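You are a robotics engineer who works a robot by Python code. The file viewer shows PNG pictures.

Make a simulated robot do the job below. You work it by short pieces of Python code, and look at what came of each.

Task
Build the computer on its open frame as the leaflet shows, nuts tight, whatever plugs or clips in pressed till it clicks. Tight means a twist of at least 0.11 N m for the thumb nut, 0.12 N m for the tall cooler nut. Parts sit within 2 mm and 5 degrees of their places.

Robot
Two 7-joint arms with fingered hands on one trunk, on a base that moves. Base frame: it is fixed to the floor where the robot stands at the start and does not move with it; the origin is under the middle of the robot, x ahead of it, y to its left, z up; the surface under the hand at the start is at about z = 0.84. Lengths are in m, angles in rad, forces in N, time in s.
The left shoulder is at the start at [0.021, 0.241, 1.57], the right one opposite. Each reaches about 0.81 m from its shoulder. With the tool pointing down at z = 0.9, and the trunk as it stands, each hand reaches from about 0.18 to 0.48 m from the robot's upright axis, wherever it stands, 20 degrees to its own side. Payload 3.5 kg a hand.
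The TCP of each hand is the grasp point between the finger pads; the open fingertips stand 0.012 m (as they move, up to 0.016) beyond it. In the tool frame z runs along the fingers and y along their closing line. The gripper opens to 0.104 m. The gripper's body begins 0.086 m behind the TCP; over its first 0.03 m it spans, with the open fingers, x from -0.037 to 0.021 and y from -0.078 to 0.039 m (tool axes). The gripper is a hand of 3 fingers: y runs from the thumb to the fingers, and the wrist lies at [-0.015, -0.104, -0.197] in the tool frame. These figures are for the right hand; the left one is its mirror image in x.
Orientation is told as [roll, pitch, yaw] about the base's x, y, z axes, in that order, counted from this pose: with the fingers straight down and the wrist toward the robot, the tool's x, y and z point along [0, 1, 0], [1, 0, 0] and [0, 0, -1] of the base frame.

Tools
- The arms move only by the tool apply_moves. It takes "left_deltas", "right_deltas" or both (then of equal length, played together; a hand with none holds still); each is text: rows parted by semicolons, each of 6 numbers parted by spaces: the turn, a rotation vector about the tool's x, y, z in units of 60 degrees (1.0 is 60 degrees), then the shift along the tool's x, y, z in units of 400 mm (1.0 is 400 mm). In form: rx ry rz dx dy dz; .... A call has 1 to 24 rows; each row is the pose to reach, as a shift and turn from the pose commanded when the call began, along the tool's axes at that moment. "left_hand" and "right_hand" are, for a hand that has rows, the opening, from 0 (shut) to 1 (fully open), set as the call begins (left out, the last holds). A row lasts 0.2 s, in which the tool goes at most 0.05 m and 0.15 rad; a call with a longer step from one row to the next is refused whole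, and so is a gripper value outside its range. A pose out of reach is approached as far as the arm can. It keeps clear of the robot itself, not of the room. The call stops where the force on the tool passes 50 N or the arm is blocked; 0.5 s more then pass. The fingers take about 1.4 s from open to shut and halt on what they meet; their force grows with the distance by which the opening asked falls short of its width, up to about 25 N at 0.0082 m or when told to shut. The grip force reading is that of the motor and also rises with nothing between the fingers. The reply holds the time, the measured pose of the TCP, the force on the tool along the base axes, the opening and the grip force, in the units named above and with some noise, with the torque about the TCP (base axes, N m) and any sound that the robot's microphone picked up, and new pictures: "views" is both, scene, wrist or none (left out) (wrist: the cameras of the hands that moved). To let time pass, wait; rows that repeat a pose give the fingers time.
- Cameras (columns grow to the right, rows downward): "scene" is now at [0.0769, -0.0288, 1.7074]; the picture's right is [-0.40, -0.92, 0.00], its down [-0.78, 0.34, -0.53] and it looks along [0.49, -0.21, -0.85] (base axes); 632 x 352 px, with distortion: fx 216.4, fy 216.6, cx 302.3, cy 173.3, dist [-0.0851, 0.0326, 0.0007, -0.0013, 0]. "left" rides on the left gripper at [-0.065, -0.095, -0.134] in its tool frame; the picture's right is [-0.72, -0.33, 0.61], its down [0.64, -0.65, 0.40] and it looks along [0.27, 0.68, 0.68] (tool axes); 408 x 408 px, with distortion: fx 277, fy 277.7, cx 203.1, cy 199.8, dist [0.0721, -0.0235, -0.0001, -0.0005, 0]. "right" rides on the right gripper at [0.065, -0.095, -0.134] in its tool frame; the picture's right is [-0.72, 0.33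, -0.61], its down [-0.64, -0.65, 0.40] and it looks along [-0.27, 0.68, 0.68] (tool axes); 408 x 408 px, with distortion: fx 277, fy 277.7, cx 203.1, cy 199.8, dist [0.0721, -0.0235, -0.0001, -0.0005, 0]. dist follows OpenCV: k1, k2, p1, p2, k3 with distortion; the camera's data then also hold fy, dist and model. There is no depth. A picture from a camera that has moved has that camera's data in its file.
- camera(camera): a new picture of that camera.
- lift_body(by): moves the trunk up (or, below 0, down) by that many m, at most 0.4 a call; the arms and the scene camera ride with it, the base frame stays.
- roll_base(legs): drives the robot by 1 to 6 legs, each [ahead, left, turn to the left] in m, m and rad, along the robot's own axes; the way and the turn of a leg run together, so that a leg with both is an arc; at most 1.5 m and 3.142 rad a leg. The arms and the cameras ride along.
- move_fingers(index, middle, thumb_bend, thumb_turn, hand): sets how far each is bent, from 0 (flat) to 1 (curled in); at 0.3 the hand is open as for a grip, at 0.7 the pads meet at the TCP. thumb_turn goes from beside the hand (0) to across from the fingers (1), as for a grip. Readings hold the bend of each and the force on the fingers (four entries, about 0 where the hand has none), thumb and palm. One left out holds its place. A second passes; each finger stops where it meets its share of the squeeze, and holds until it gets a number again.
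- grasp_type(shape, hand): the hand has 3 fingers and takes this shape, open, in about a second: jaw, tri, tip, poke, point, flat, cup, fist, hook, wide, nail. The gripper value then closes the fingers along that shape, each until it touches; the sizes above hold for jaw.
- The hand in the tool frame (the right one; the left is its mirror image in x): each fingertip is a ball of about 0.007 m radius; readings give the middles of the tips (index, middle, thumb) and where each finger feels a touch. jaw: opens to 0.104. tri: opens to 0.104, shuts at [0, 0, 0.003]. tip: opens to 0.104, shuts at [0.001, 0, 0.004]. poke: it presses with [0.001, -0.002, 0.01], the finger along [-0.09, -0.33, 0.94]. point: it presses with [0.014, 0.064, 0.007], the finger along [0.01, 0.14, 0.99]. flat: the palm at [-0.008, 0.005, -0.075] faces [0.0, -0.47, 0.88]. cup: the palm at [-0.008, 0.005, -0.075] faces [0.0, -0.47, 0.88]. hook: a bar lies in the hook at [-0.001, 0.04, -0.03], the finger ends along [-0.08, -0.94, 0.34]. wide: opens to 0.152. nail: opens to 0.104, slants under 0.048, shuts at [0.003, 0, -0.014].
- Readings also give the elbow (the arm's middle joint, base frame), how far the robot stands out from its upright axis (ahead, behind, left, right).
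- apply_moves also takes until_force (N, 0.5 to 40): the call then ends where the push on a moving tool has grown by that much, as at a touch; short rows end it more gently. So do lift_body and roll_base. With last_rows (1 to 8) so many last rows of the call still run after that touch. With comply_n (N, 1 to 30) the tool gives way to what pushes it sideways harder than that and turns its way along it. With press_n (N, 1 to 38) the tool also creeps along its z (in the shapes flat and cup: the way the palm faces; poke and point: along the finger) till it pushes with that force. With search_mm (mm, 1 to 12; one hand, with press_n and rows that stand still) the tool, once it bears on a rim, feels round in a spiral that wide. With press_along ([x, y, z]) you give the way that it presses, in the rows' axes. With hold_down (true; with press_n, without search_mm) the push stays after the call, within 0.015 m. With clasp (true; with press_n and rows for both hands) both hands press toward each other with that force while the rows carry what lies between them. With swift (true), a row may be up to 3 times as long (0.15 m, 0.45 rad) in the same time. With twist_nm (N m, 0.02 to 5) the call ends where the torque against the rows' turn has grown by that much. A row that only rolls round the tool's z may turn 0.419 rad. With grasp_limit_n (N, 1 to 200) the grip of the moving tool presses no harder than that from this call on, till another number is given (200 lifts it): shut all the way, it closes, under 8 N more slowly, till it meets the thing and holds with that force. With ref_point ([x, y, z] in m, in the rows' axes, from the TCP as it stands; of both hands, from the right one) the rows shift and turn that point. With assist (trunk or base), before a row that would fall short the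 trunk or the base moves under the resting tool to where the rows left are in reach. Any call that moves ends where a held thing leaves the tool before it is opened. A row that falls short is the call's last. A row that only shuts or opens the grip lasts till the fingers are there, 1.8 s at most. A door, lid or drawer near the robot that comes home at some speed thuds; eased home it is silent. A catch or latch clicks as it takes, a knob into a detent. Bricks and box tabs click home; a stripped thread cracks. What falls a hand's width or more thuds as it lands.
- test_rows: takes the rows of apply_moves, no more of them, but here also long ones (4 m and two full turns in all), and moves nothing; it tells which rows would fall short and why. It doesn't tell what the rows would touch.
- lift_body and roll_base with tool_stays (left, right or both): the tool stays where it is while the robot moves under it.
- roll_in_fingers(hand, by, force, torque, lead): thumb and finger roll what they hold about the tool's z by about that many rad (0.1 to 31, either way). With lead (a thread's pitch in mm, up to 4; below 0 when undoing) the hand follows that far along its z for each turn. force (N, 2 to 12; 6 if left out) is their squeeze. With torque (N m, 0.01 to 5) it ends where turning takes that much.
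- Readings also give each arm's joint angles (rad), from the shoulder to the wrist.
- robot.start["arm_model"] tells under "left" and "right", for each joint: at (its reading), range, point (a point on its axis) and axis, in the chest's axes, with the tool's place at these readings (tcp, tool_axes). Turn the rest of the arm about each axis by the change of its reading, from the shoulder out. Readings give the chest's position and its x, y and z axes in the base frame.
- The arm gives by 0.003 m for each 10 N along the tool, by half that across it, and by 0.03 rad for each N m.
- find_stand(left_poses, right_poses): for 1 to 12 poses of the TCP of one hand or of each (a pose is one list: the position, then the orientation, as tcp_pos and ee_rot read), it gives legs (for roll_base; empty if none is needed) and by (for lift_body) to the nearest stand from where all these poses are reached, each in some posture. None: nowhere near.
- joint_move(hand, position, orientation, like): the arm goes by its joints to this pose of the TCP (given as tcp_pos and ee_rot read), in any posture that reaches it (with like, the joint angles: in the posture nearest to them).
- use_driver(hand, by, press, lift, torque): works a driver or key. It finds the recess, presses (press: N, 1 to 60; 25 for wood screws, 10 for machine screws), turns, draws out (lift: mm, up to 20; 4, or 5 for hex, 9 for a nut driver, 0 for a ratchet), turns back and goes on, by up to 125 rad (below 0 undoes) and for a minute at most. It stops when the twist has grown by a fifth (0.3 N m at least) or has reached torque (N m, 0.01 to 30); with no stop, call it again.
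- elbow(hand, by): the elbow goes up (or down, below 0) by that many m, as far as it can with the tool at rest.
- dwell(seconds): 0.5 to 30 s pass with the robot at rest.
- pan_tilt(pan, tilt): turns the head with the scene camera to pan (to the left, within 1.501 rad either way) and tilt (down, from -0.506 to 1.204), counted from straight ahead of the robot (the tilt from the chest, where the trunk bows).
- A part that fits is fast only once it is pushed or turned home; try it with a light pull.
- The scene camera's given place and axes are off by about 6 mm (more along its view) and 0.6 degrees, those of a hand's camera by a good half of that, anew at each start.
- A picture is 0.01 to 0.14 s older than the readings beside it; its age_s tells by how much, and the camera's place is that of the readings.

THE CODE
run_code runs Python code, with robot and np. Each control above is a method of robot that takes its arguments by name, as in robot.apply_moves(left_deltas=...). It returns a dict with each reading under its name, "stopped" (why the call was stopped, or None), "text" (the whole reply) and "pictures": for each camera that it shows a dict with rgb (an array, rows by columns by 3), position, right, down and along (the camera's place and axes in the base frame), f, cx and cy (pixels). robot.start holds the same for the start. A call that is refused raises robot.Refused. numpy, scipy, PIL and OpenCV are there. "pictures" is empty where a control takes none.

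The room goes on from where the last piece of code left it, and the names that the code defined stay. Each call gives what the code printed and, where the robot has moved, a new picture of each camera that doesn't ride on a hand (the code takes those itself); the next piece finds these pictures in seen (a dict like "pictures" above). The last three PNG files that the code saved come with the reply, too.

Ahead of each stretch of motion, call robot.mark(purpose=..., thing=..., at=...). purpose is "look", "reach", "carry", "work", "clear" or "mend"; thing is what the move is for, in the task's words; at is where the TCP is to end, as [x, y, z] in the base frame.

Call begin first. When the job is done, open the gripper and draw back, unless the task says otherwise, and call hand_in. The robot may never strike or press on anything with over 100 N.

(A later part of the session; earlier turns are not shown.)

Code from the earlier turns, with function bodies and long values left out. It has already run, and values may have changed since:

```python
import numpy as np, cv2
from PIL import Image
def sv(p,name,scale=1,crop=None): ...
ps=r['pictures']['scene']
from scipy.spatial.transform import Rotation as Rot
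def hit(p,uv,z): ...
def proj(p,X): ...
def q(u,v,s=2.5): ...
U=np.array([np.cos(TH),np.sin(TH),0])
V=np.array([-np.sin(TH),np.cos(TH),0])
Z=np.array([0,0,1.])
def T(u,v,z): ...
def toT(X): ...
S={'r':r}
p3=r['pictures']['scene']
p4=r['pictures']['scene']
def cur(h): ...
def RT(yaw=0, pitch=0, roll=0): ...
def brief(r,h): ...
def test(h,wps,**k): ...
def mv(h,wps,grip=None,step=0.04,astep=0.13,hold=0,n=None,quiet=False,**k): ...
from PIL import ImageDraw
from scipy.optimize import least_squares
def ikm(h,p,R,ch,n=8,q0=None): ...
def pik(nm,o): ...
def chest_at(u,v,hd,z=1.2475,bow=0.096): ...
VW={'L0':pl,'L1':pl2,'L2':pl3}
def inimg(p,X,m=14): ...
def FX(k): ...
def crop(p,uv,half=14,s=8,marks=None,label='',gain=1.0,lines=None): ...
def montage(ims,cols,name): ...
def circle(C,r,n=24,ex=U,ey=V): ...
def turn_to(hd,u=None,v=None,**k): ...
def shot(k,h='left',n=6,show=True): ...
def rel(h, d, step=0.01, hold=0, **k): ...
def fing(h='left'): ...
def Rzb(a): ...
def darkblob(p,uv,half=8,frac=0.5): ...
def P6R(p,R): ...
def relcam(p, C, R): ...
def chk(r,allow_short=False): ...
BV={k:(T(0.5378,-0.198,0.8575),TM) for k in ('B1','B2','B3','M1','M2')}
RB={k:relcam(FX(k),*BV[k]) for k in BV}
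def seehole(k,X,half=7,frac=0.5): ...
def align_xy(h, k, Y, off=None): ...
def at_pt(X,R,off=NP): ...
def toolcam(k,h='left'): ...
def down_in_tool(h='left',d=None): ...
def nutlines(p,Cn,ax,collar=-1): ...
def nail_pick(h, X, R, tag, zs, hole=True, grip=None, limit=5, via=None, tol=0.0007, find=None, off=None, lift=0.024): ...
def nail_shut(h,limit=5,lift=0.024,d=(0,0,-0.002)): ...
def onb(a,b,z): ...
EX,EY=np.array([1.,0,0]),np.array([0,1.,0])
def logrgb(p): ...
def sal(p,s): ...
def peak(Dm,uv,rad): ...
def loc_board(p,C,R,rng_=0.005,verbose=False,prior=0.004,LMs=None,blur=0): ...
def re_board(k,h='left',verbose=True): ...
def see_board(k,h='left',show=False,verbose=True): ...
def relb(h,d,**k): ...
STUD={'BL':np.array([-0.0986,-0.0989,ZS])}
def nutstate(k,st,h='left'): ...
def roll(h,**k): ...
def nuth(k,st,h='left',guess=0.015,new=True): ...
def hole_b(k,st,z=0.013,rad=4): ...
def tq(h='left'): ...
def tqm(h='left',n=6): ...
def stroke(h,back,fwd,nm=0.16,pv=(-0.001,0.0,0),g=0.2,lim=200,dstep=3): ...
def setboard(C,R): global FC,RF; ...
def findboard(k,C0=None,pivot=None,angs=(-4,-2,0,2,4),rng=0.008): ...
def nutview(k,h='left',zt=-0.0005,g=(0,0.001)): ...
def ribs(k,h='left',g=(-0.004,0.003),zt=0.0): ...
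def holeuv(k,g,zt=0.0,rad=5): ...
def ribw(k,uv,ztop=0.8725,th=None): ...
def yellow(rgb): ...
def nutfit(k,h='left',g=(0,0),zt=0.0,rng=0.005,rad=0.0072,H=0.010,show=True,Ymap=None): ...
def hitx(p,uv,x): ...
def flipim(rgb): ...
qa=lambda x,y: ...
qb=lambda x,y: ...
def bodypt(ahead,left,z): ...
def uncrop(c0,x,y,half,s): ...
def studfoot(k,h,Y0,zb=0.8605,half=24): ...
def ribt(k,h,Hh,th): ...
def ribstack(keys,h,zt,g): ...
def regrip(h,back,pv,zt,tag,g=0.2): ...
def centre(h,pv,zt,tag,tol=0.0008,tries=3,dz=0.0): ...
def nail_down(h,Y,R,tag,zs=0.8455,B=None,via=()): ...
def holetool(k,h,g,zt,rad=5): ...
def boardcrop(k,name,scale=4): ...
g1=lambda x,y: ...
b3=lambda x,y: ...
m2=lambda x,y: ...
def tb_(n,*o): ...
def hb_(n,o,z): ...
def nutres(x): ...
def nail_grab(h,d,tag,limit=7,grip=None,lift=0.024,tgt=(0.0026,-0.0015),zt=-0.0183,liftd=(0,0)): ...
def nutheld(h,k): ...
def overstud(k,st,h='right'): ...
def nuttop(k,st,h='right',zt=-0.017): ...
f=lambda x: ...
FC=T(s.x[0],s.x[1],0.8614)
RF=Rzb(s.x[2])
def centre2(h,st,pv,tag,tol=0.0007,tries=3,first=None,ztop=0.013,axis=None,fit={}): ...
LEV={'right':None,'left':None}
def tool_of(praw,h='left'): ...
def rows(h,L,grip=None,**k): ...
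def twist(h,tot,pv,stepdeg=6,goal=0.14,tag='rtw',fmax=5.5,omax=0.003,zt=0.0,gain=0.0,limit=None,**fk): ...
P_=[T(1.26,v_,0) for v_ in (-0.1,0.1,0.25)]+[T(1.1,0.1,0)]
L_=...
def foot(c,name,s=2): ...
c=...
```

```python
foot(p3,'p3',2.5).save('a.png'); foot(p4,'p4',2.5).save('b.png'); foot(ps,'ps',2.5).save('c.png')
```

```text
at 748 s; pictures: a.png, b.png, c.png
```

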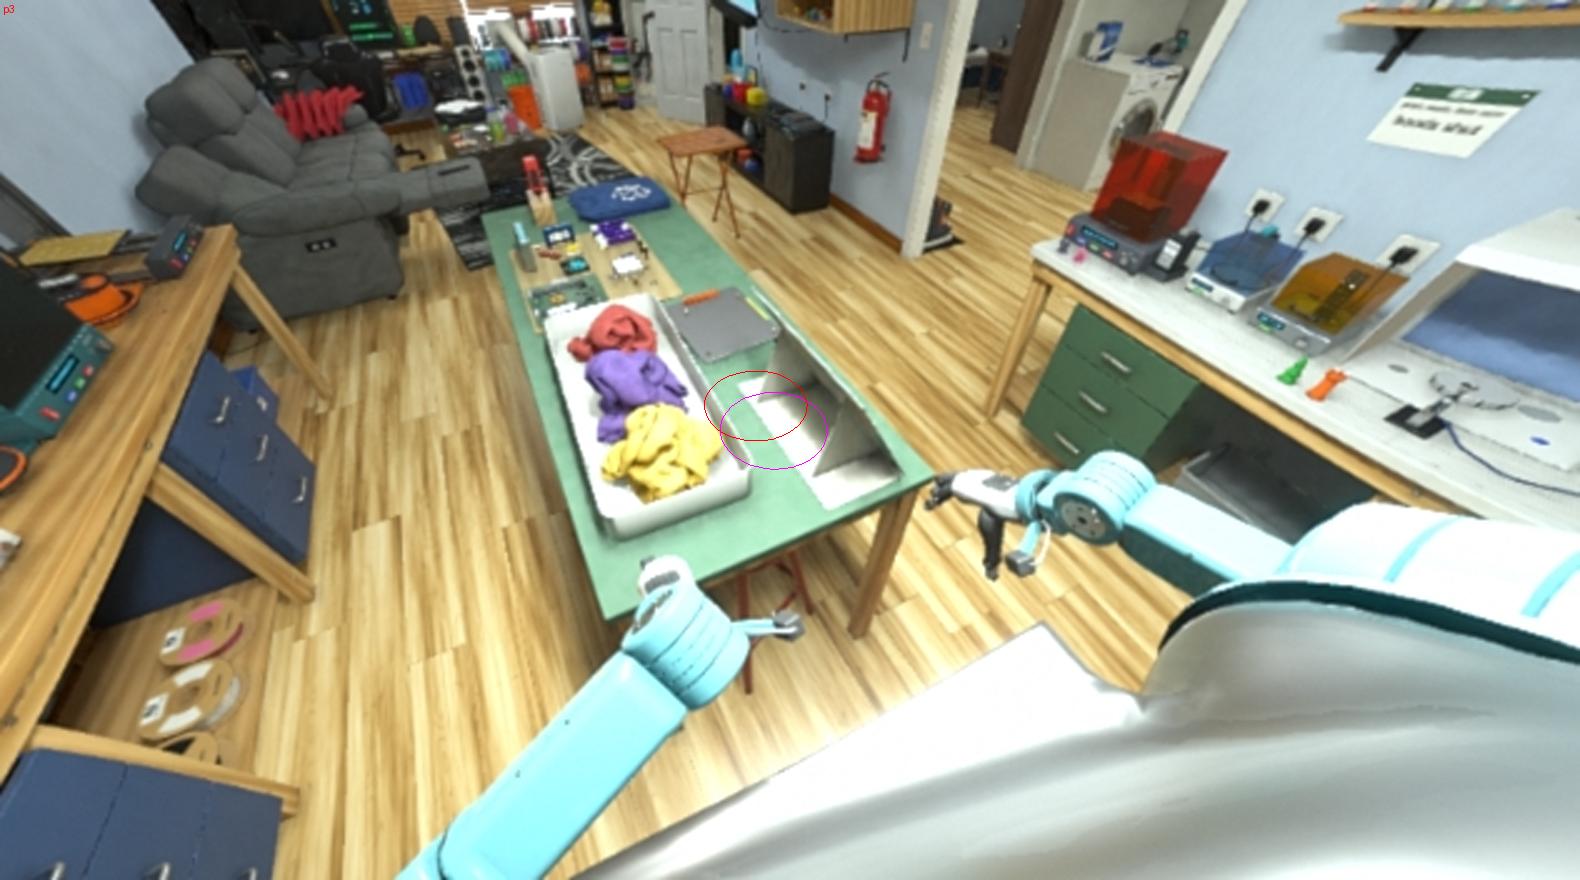

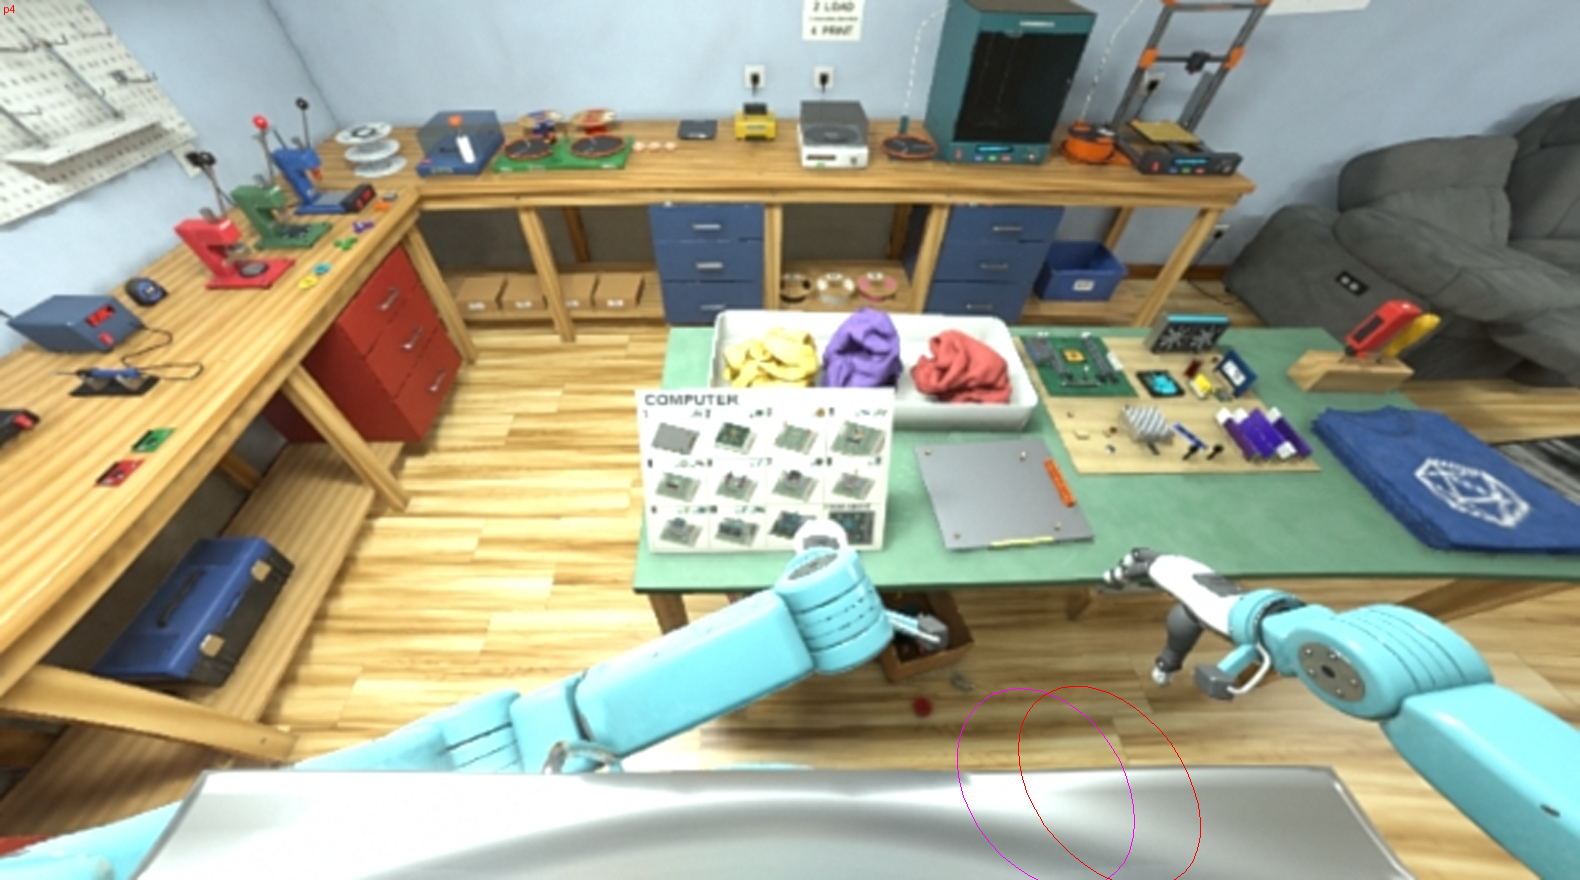

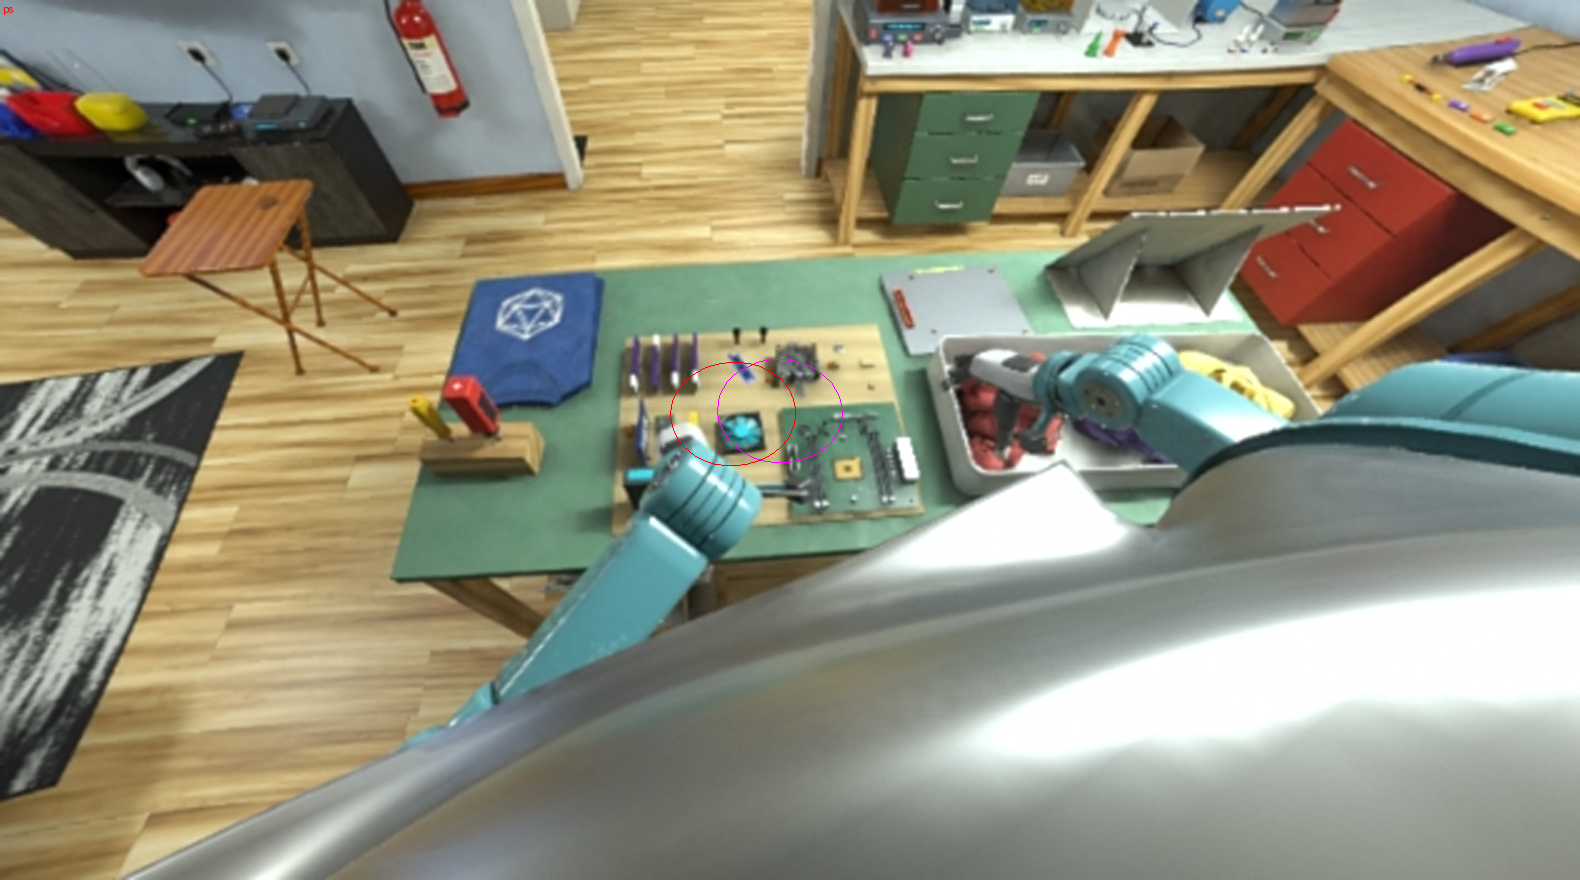

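```python
c=FX('r13'); print('block',toT(hit(c,q(716,958),0.8397)),toT(hit(c,q(730,835),0.8397)))
c=FX('r0'); print('block',[toT(hit(c,np.array([406.2-x/2,y/2]),0.8397)).round(3).tolist() for x,y in ((476,462),(378,545))])
LEAN=lambda yaw,a:RT(yaw)@Rot.from_rotvec([0,np.radians(a),0]).as_matrix()
p,R=cur('right')
w=[(p+T(0.005,0.02,0.04),RT(58,4)),(T(0.75,-0.27,0.94),RT(42)),(T(0.68,-0.08,0.955),LEAN(20,10))]
r_=test('right',w)
if 'every row' in r_['text']:
    robot.mark(purpose='reach',thing='thumb nut',at=[float(v_) for v_ in T(0.5134,0.18,0.845)])
    chk(mv('right',w,grip=0.2))
    r=turn_to(48,u=1.26,v=-0.07); brief(r,'right')
```

```text
block [0.6135 0.3667 0.8397] [0.569  0.368  0.8397]
block [[0.601, 0.368, 0.84], [0.61, 0.514, 0.84]]
test right 11 every row is in reach
right fingertips at the last pose, as now bent (base frame): [[0.596, -0.302, 0.97], [0.619, -0.285, 1.003], [0.635, -0.301, 0.971]]
right T [ 0.6802 -0.0794  0.9592] F [ 0.4 -0.3  0.7] w 0.0205 gf 0.1 | stop: None | right joints allow a turn about the tool's z of: [2.094, -6.283]
   err mm [0.2 0.6 4.2] deg 0.53
legs [[-0.084, -0.071, -0.03]] stopped None baseT [ 1.2625 -0.0711 -2.308 ]
right T [0.6856 0.0483 0.9588] F [ 0.5 -0.   0.1] w 0.0205 gf 0.0 | stop: None |
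at 753 s; pictures: scene
```

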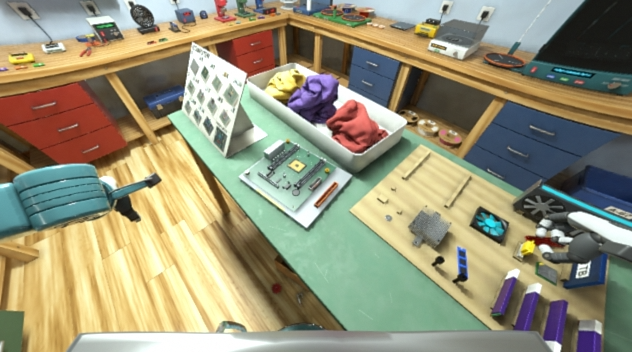

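```python
X3=T(0.5134,0.1864,0.8585); R3=LEAN(-7,38); PV=np.array([0.0026,-0.0012,-0.0143])
Pin=X3*[1,1,0]+(0.8455+0.0083)*Z
w=[at_pt(T(0.60,0.17,0.965),LEAN(5,24),PV),at_pt(T(0.54,0.218,0.925),LEAN(-5,36),PV),at_pt(Pin+T(0.003,0.020,0.028),R3,PV)]
r_=test('right',w+[at_pt(Pin-0.003*Z,R3,PV)])
if 'every row' in r_['text']:
    chk(mv('right',w,step=0.03,hold=2)); c=shot('r41','right'); print(S['r']['right_joint angles'])
    Y=seehole('r41',X3,7); Y=seehole('r41',Y,3); print(toT(Y))
```

```text
test right 8 every row is in reach
right fingertips at the last pose, as now bent (base frame): [[0.528, 0.011, 0.85], [0.562, 0.028, 0.869], [0.561, -0.003, 0.851]]
right T [0.5149 0.1997 0.8698] F [-0.1  0.4 -0.4] w 0.0205 gf 0.1 | stop: None | right joints allow a turn about the tool's z of: [0.175, -0.349]
   err mm [ 0.5 -0.1  0.9] deg 0.3
[1.431, 1.574, -2.578, 0.962, 1.018, 0.635, 1.864]
[0.5136 0.1848 0.8585]
at 756 s; pictures: scene, l.png
```

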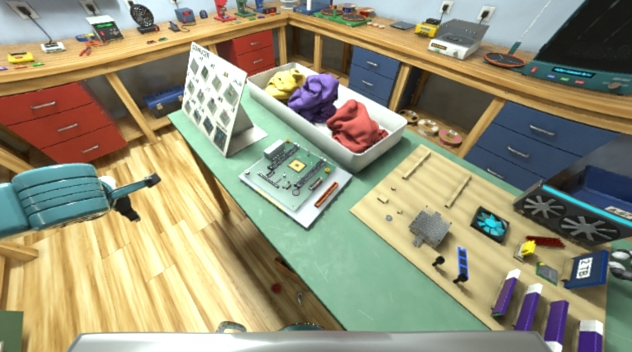

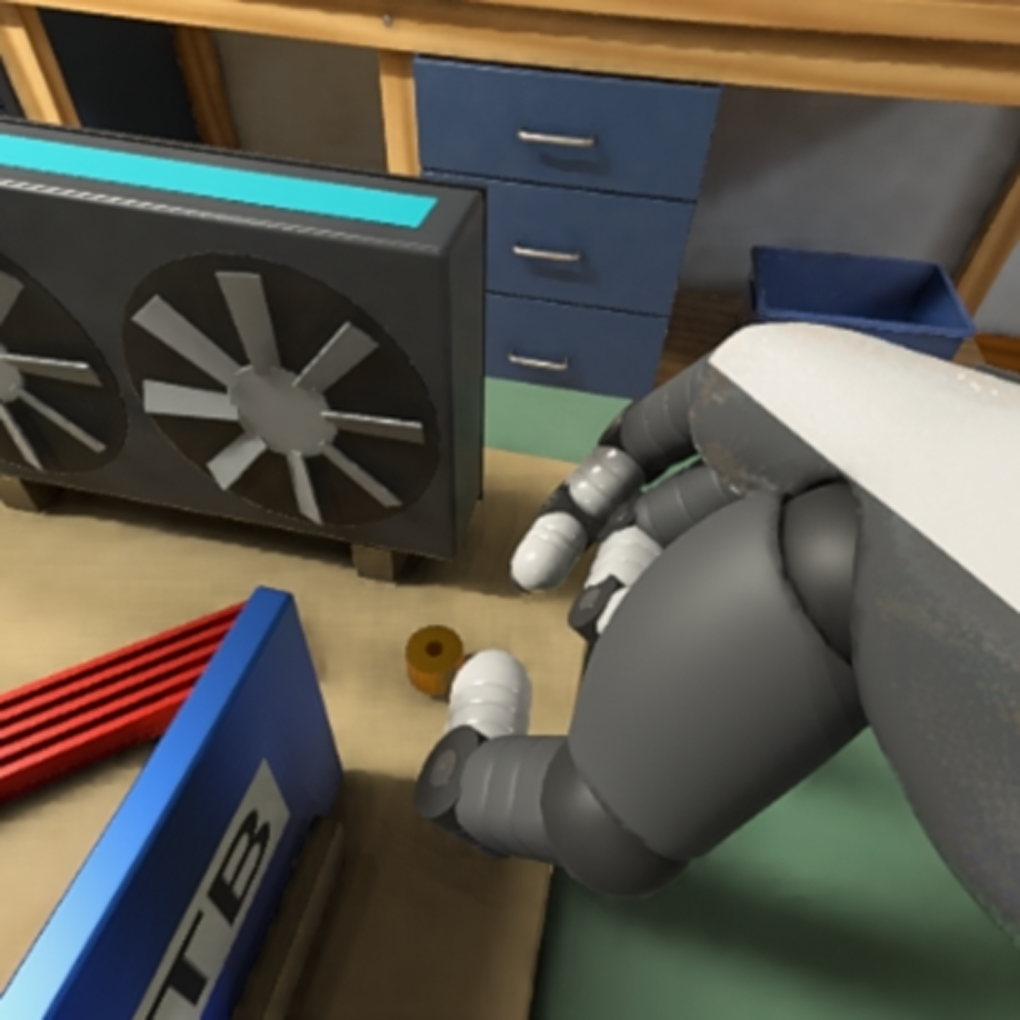

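```python
print('gpu corner',toT(hit(c,q(453,560),0.862)),'gpu back',toT(hit(c,q(482,497),0.862)),'drive corner',toT(hit(c,q(343,778),0.8478)),toT(hit(c,q(292,597),0.916)),'elbow',toT(S['r']['right_elbow']))
Pin=Y*[1,1,0]+(0.8455+0.0083)*Z
w=[at_pt(Pin+T(0.001,0.006,0.016),R3,PV),at_pt(Pin+T(0.0005,0.001,0.004),R3,PV)]
r_=test('right',w+[at_pt(Pin-0.003*Z,R3,PV)],step=0.006)
if 'every row' in r_['text']:
    r=mv('right',w,step=0.006,hold=1,until_force=2.0,grip=0.21); fing('right'); print(r.get('right_touch'))
    LEV['right']=(Rot.from_rotvec([0,np.radians(38),0]).as_matrix(),PV)
    c=shot('r42','right'); pt,Rt=tool_of(VW['r42'],'right'); print(toT(Rt[:,2]),toT(pt+Rt@PV)); zt=pt[2]-0.8585
    Hh,uv=holetool('r42','right',PV[:2],zt,7); print((Hh*1e3).round(1))
```

```text
gpu corner [0.4866 0.1825 0.862 ] gpu back [0.46   0.1845 0.862 ] drive corner [0.5455 0.1721 0.8478] [0.5452 0.1711 0.916 ] elbow [0.8142 0.2475 1.2198]
test right 7 every row is in reach
right fingertips at the last pose, as now bent (base frame): [[0.528, 0.01, 0.849], [0.561, 0.027, 0.869], [0.561, -0.005, 0.85]]
right T [0.5131 0.1784 0.8446] F [-0.7 -0.  -1. ] w 0.0205 gf 0.0 | stop: None | right joints allow a turn about the tool's z of: [0.349, -0.349]
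   err mm [ 1.  -0.8 -0.3] deg 0.28
  tips [[0.0027, 0.0184, -0.0128], [-0.009, -0.0035, -0.0462], [0.0021, -0.0181, -0.0148]] forces [0.1, 0.0, 0.1, 0.0, 0.1, 0.0] torque [0.   0.   0.01]
None
[-0.0053 -0.0019 -1.    ] [0.515  0.1864 0.8592]
[  5.   -0.5 -13.6]
at 757 s; pictures: scene, l.png
```

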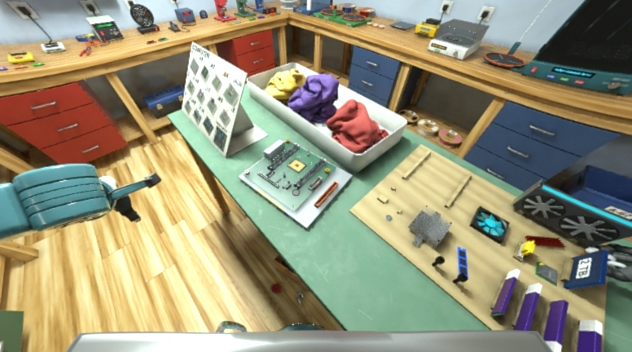

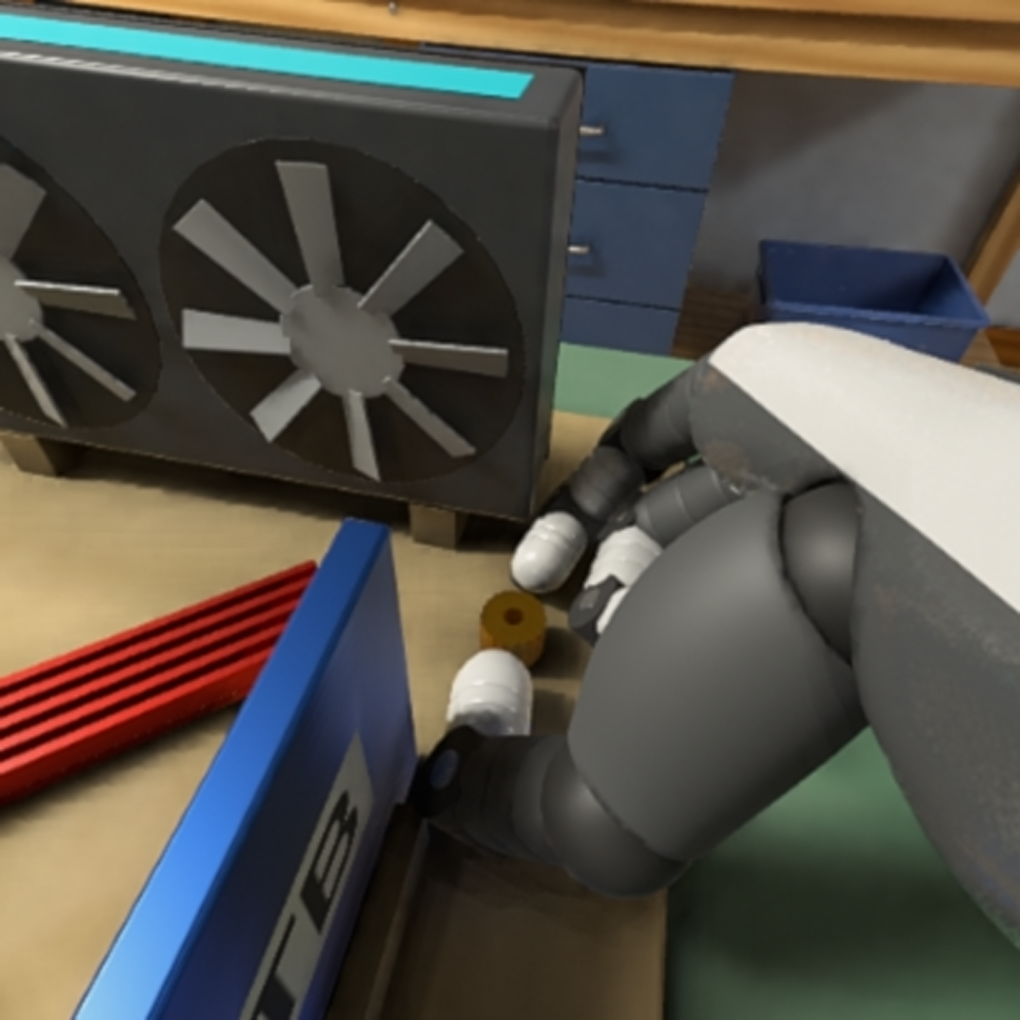

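```python
r=rows('right',[(0,0,-0.5,0.001,0.0003,0.001),(0,0,-1,0.0018,0.0005,0.002),(0,0,-1,0.0018,0.0005,0.004),(0,0,-1,0.0018,0.0005,0.0055),(0,0,-1,0.0018,0.0005,0.0055)],until_force=1.5,ref_point=list(PV)); fing('right'); print(r.get('right_touch'))
c=shot('r43','right',show=False); pt,Rt=tool_of(VW['r43'],'right'); print(toT(pt+Rt@PV)); zt=pt[2]-0.8585
Hh,uv=holetool('r43','right',PV[:2],zt,7); print((Hh*1e3).round(1)); sv(c,'l.png',5,crop=(140,190,280,350))
```

```text
right T [0.5113 0.1771 0.8414] F [-0.6  0.3  0.5] w 0.0212 gf 0.0 | stop: stopped in row 4 (right hand): the force on the tool changed by as much as was asked; the commanded pose now lies on the row's line, as far along as the tool got | right joints allow a turn about the tool's z of: [0.349, -0.349] / stopped in row 4 (right hand): the force on the tool changed by as much as was asked; the commanded pose now lies on the row's line, as far along as the tool got
  tips [[0.0027, 0.0184, -0.0128], [-0.009, -0.0035, -0.0462], [0.0024, -0.0195, -0.0157]] forces [0.0, 0.0, 0.0, 0.1, 1.5, 0.1] torque [-0.01 -0.    0.01]
[None, None, [0.0044, -0.0459, -0.0159]]
[0.5108 0.185  0.8559]
[  2.2  -1.9 -16.9]
at 759 s; pictures: scene, l.png
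```

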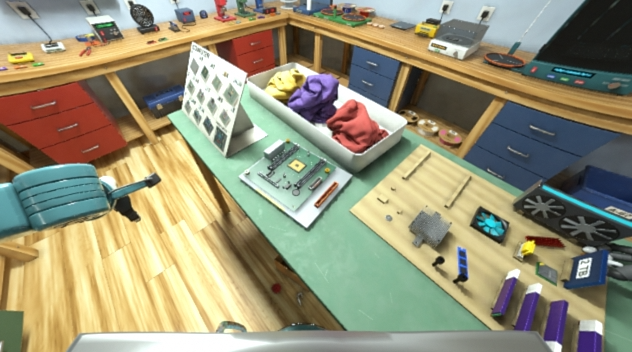

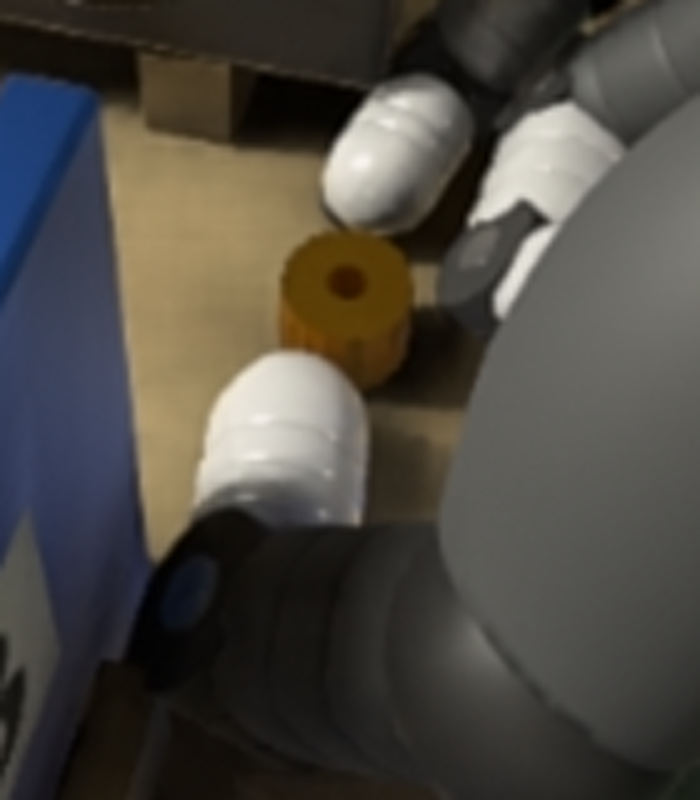

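```python
DN=list(LEV['right'][0].T@np.array([0,0,1.]))
r=rows('right',[(0,0,0,0,0.0005,0)]*2+[(0,0,0,0,0.0005,0.0005)]*3,grip=0.17,press_n=2.0,press_along=DN); fing('right'); print(r.get('right_touch'))
c=shot('r44','right',show=False); pt,Rt=tool_of(VW['r44'],'right'); print(toT(pt+Rt@PV)); zt=pt[2]-0.8585
Hh,uv=holetool('r44','right',PV[:2],zt,7); print((Hh*1e3).round(1)); sv(c,'l.png',5,crop=(140,190,280,350))
```

```text
right T [0.51   0.1766 0.8406] F [-0.5 -0.9  3.4] w 0.0182 gf 0.0 | stop: None | right joints allow a turn about the tool's z of: [0.349, -0.349]
  tips [[0.0031, 0.0152, -0.0136], [-0.009, -0.0035, -0.0462], [0.0032, -0.0158, -0.0151]] forces [1.1, 0.1, 0.0, 0.0, 2.3, 0.1] torque [ 0.04 -0.05  0.01]
[[-0.0035, 0.0191, -0.0076], None, [-0.0013, -0.0175, -0.0088]]
[0.5117 0.1836 0.8552]
[  2.6  -0.5 -17.6]
at 760 s; pictures: scene, l.png
```

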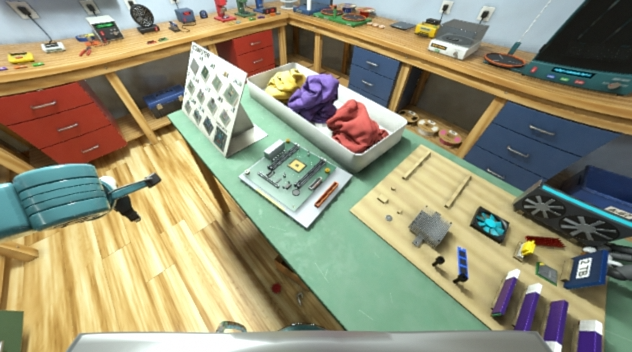

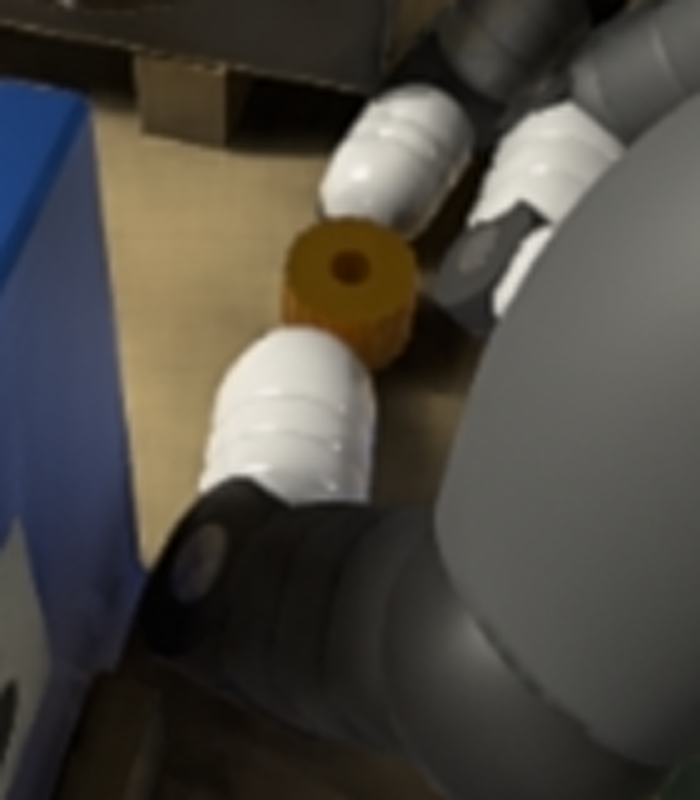

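```python
r=rows('right',[(0,0,0,0,0,0)]*5,grip=0.0,grasp_limit_n=7); fing('right')
robot.mark(purpose='carry',thing='thumb nut',at=[float(v_) for v_ in onb(.098,.098,0)])
r=chk(rows('right',[(0,0,0,0,0,-0.005),(0,0,0,-0.002,0,-0.012),(0,0,0,-0.006,0,-0.02),(0,0,0,-0.012,0,-0.028),(0,0,0,-0.012,0,-0.028)])); fing('right')
shot('r45','right',show=False); Hh,uv=holetool('r45','right',PV[:2],-0.018,6); print((Hh*1e3).round(1))
pc=toolcam('r45','right'); crop(pc,uv,30,9,gain=1.4,lines=nutlines(pc,Hh+0.005*Z,-Z)[:2]).save('m.png')
```

```text
right T [0.5108 0.1765 0.8401] F [1.1 0.6 1.4] w 0.01 gf 6.6 | stop: None | right joints allow a turn about the tool's z of: [0.349, -0.349]
  tips [[0.003, 0.0109, -0.015], [-0.0092, -0.0042, -0.0542], [0.002, -0.0138, -0.0153]] forces [6.1, 0.1, 0.0, 0.0, 4.8, 0.0] torque [ 0.02 -0.    0.  ]
right T [0.5103 0.1898 0.8694] F [ 0.2 -0.2  0. ] w 0.0103 gf 3.0 | stop: None | right joints allow a turn about the tool's z of: [0.175, -0.349]
  tips [[0.0025, 0.0124, -0.0144], [-0.0095, -0.0037, -0.0545], [0.0034, -0.0139, -0.0168]] forces [3.4, 0.1, 0.1, 0.0, 3.3, 0.1] torque [-0.03 -0.01  0.  ]
[  2.5  -0.5 -18. ]
at 763 s; pictures: scene, m.png
```

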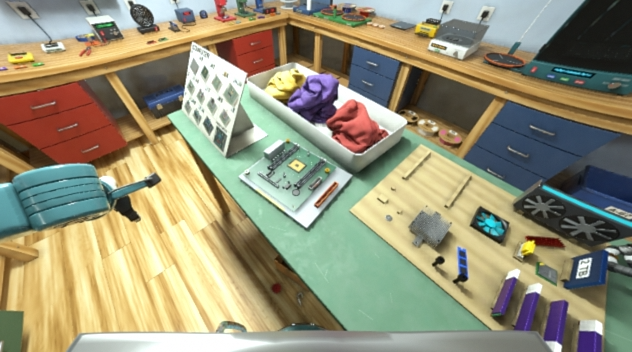

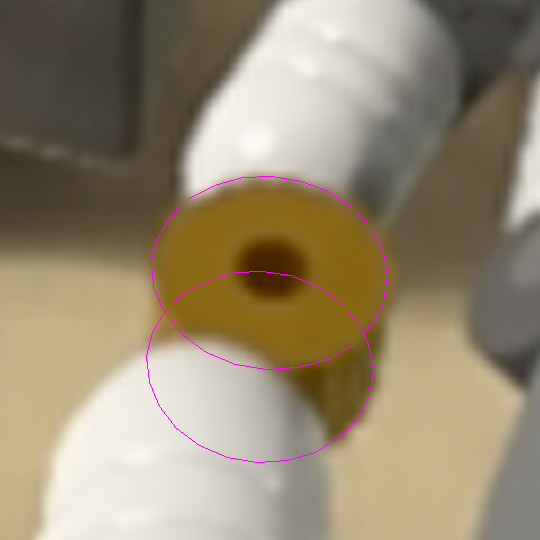

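```python
STUD['FR']=np.array([0.098,0.0985,0.0068]); Xs=onb(*STUD['FR'])+0.001*Z; print(toT(Xs)); RP=LEAN(72,38)
Tl=LEV['right'][0]; HnL=Hh.copy(); NBt=PV+Tl.T@(HnL+[0,0,0.013]-PV); print(NBt*1e3)
p,R=cur('right'); P0=p+R@NBt
w=[at_pt(T(0.525,0.21,0.935),R3,NBt),at_pt(T(0.575,0.17,0.945),LEAN(0,38),NBt),at_pt(T(0.68,0.0,0.935),LEAN(20,38),NBt),at_pt(T(0.80,-0.19,0.915),LEAN(45,38),NBt),at_pt(T(0.93,-0.37,0.90),LEAN(66,38),NBt),at_pt(Xs+0.018*Z,RP,NBt)]
r_=test('right',w+[at_pt(Xs-0.006*Z,RP,NBt),at_pt(Xs-0.006*Z,RT(85),NBt),at_pt(Xs-0.006*Z,RT(30),NBt)],step=0.05,astep=0.15)
if 'every row' in r_['text']:
    chk(mv('right',w[:3],step=0.025,astep=0.08)); fing('right'); shot('r46','right',show=False); print(holetool('r46','right',PV[:2],-0.018,6)[0]*1e3,S['r']['right_joint angles'])
    chk(mv('right',w[3:],step=0.025,astep=0.08,hold=2)); fing('right'); print(S['r']['right_joint angles'],toT(S['r']['right_elbow']))
    HnR=HnL; NBR=HnL+[0,0,0.013]; e=overstud('r47','FR'); sv(VW['r47'],'l.png',2.5)
```

```text
[ 0.9766 -0.429   0.8692]
[-3.2301 -0.4989 -7.0531]
test right 24 every row is in reach
right fingertips at the last pose, as now bent (base frame): [[0.769, -0.74, 0.868], [0.781, -0.726, 0.908], [0.793, -0.736, 0.87]]
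right T [ 0.6852 -0.0081  0.9295] F [ 0.4 -0.4 -0.6] w 0.0097 gf 2.9 | stop: None | right joints allow a turn about the tool's z of: [2.967, -6.109]
   err mm [ 3.3 -1.4 -1.9] deg 0.33
  tips [[0.0029, 0.0113, -0.0124], [-0.0095, -0.0037, -0.0545], [0.0027, -0.0144, -0.0154]] forces [2.6, 0.0, 0.0, 0.0, 2.7, 0.0] torque [-0.02  0.02  0.  ]
[  2.2768  -2.1943 -18.    ] [1.21, 1.916, -1.883, 1.991, 0.569, 0.08, 1.677]
right T [ 0.9804 -0.433   0.8866] F [0.4 0.4 0. ] w 0.0097 gf 3.1 | stop: None | right joints allow a turn about the tool's z of: [2.443, -1.571]
   err mm [-2.6 -1.5  3. ] deg 0.23
  tips [[0.0029, 0.0113, -0.0124], [-0.0095, -0.0037, -0.0545], [0.0027, -0.0144, -0.0154]] forces [2.5, 0.0, 0.0, 0.0, 2.5, 0.1] torque [0.02 0.01 0.02]
[1.522, 0.445, -2.094, 1.679, 0.391, -0.223, 2.004] [ 0.7796 -0.0845  1.1877]
board: shift [0.1 2.5 5.3] turn [ 0.23 -0.58  0.11] n 6/33 rms 0.24
r47 top in tool [  2.2  -2.2 -18. ] bottom - stud tip (board axes) [-1.6 -1.4 19. ]
at 771 s; pictures: scene, m.png, l.png
```

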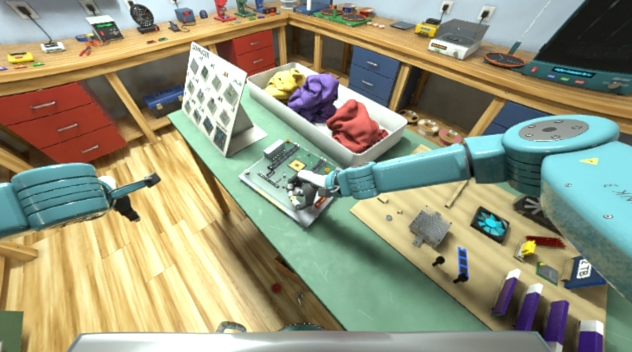

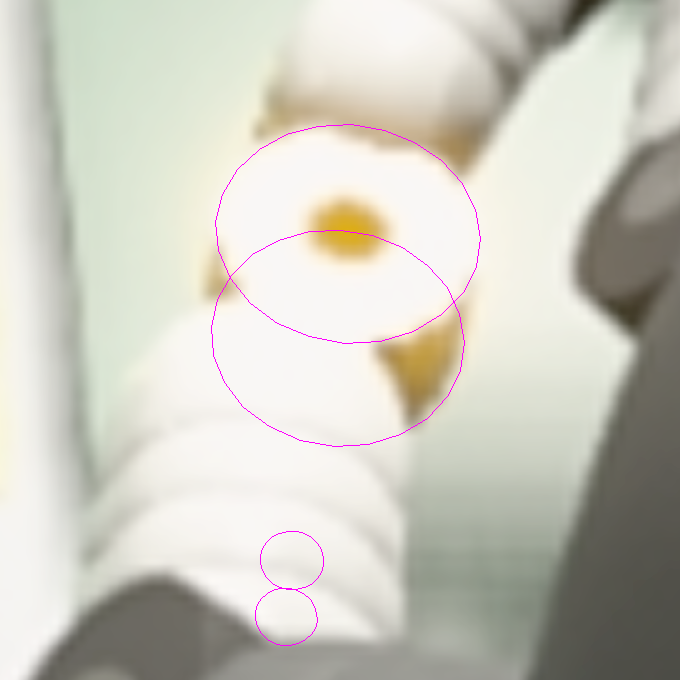

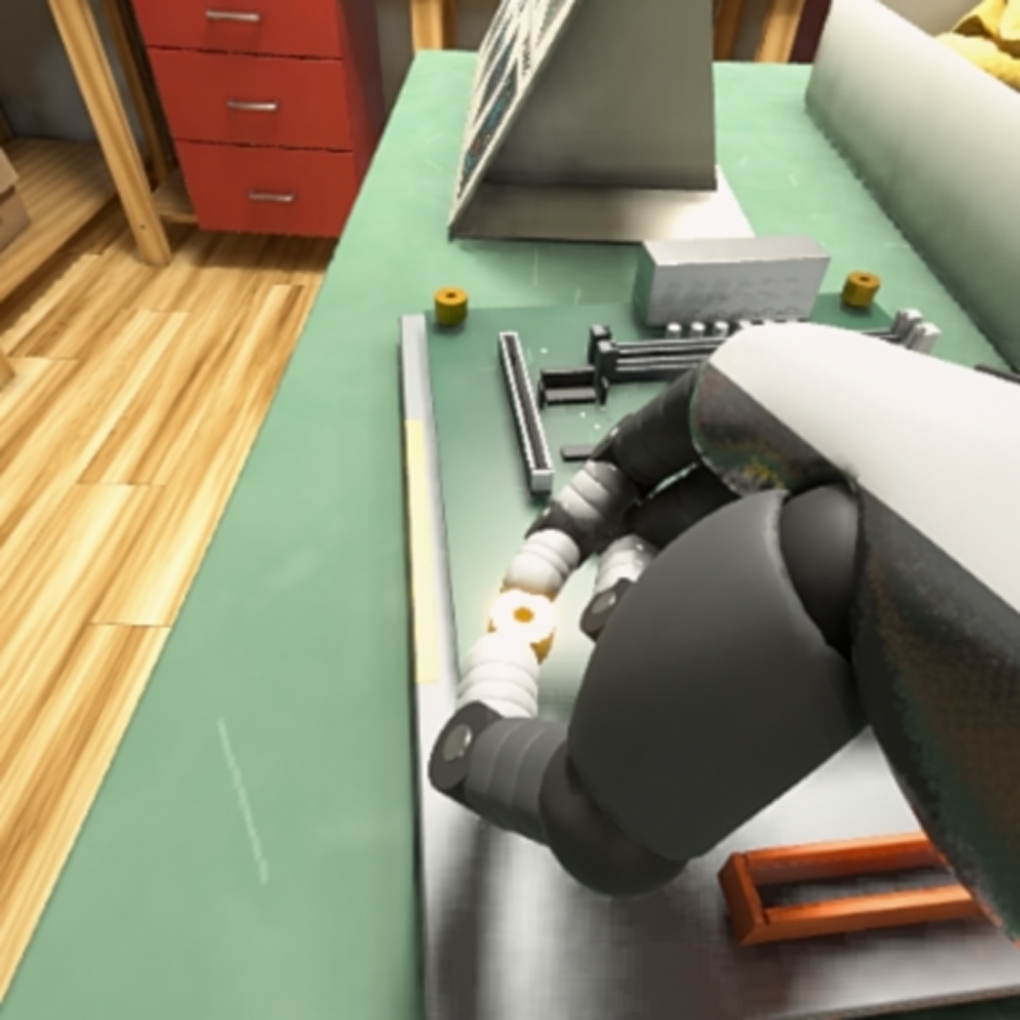

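```python
c=FX('r47'); obs=[(np.array([0.0983,-0.0975,0.013]),q(451,295)),(np.array([-0.0982,-0.0988,0.013]),q(862,277)),(np.array([0.0793,-0.0685,0.0105]),q(499,333)),(np.array([0.0727,-0.0685,0.0105]),q(517,333)),(np.array([0.0793,0.020,0.0105]),q(531,474)),(np.array([0.0727,0.020,0.0105]),q(553,473))]
def boardfit(c,obs,z=None):
    M3=np.array([o[0] for o in obs]); UV3=np.array([o[1] for o in obs]); x0=np.r_[toT(FC)[:2],np.arctan2(*toT(RF[:,0])[[1,0]]),0.862]
    f=lambda x:np.r_[(proj(c,T(x[0],x[1],x[3])+M3@Rzb(x[2]).T)-UV3).ravel(),(x[3]-(z or 0.862))/(0.0002 if z else 0.002)*0.5]
    s=least_squares(f,x0,x_scale=[.001,.001,.01,.001]); print(s.x.round(4),np.degrees(s.x[2]).round(2),s.fun.round(1)); return T(s.x[0],s.x[1],s.x[3]),Rzb(s.x[2])
Cb,Rb=boardfit(c,obs)
Xd=Cb+Rb@np.array([0.080,0.089,0]); print(toT(Xd)); Xd[2]=0.8625
RP=LEAN(80,38)
robot.mark(purpose='carry',thing='thumb nut',at=[float(v_) for v_ in at_pt(Xd,RP,NBt)[0]])
r=chk(mv('right',[at_pt(Xd+0.016*Z,RP,NBt),at_pt(Xd+0.007*Z,RP,NBt)],step=0.01,astep=0.07,hold=1))
r=rel('right',(0,0,-0.012),step=0.002,until_force=1.2); fing('right'); print(r.get('right_touch'))
shot('r48','right',show=True)
```

```text
[ 0.8945 -0.5393  0.1466  0.865 ] 8.4 [-0.6 -0.2  0.   1.3  0.3 -0.  -0.7 -0.2  0.9 -0.2 -0.2 -0.2  0.7]
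[ 0.9607 -0.4395  0.865 ]
right T [ 0.9683 -0.44    0.866 ] F [0.3 0.3 0.1] w 0.01 gf 2.8 | stop: None | right joints allow a turn about the tool's z of: [0.698, -1.047]
   err mm [0.9 1.2 0.1] deg 0.25
right T [ 0.9692 -0.4397  0.8598] F [-0.7 -0.5 -0.1] w 0.0085 gf 5.2 | stop: stopped in row 5 (right hand): the force on the tool changed by as much as was asked; the commanded pose now lies on the row's line, as far along as the tool got | right joints allow a turn about the tool's z of: [2.269, -1.047] / stopped in row 5 (right hand): the force on the tool changed by as much as was asked; the commanded pose now lies on the row's line, as far along as the tool got
  tips [[0.0037, 0.0106, -0.0131], [-0.0087, -0.0026, -0.0558], [0.0021, -0.0147, -0.0153]] forces [4.2, 0.0, 0.1, 0.0, 4.2, 0.0] torque [0.01 0.01 0.01]
[[0.0038, 0.0062, -0.0122], None, [0.003, -0.0082, -0.0132]]
at 774 s; pictures: scene, l.png
```

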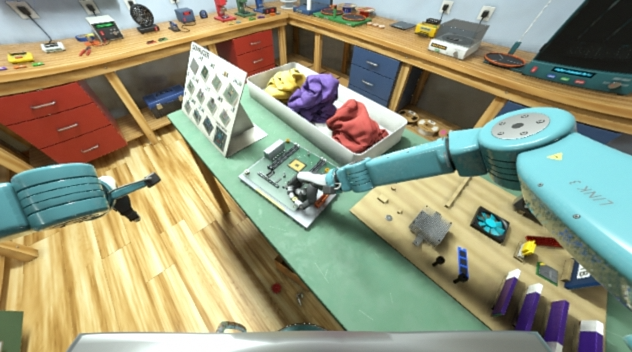

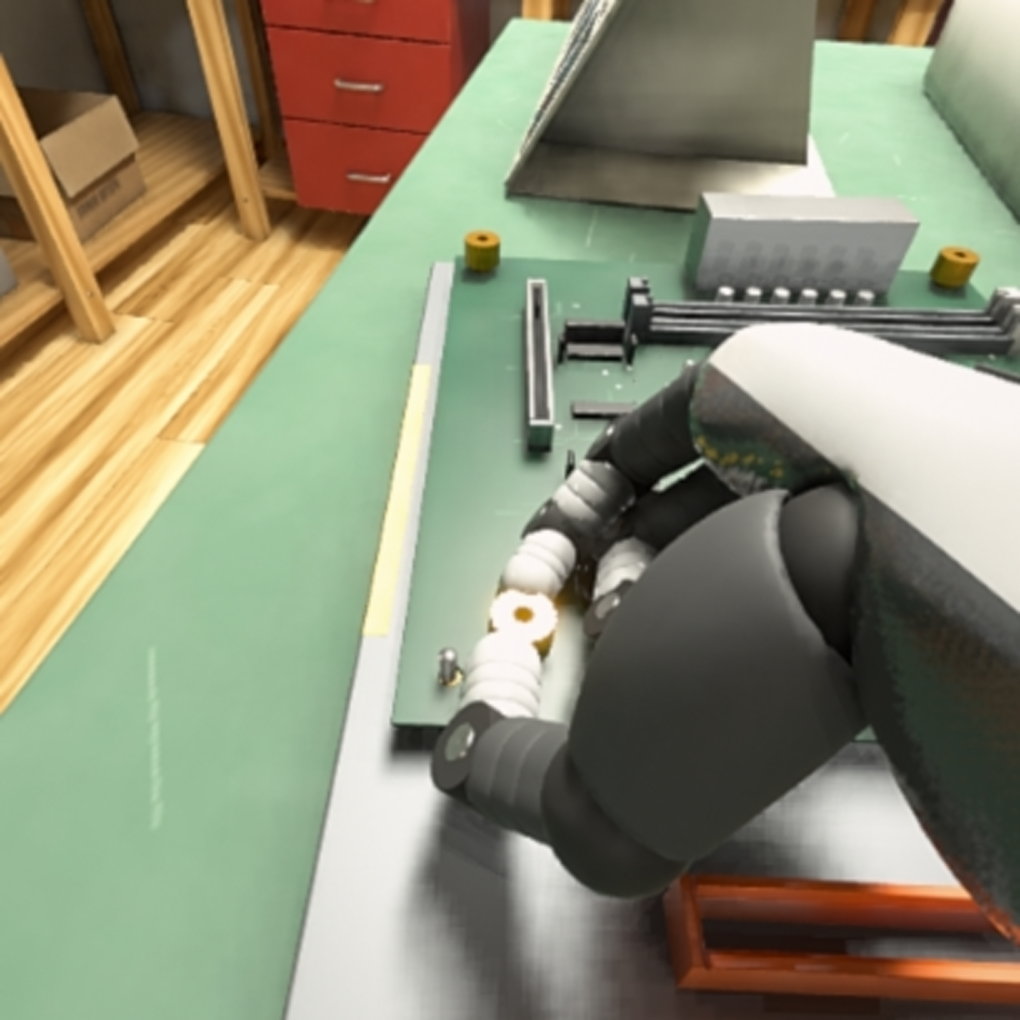

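```python
c=FX('r48')
obs=[(np.array([0.0983,-0.0975,0.013]),q(482,238)),(np.array([-0.0982,-0.0988,0.013]),q(959,253)),(np.array([0.0793,-0.0685,0.0105]),q(526,280)),(np.array([0.0727,-0.0685,0.0105]),q(546,280)),(np.array([0.0793,0.020,0.0105]),q(528,425)),(np.array([0.0727,0.020,0.0105]),q(553,425)),(np.array([0.110,0.110,0]),q(392,724))]
Cb,Rb=boardfit(c,obs); pb=relcam(c,Cb,Rb); RB['r48']=pb; BV['r48']=(Cb,Rb)
uvh=darkblob(pb,q(523,614),3); top_=hit(pb,uvh,0.013); print('nut top',top_*1e3)
crop(pb,q(470,670),36,12,gain=0.8,lines=[proj(pb,circle(STUD['FR']*[1,1,0]+z*Z,0.002,24,EX,EY)) for z in (0,0.0068)]+nutlines(pb,top_-0.005*Z,Z)).save('m.png')
pt,Rt=tool_of(VW['r48'],'right'); print('top in level tool',(Rt.T@(Cb+Rb@top_-pt)*1e3).round(1))
```

```text
[ 0.893  -0.5375  0.1504  0.8653] 8.62 [-0.7 -0.4 -0.5  1.1  0.5 -0.2 -0.6  0.2  1.5 -0.5  0.4 -0.1 -0.7  0.1  0.8]
nut top [82.8719 90.3179 13.    ]
top in level tool [  2.3  -2.5 -18.6]
at 774 s; pictures: m.png
```

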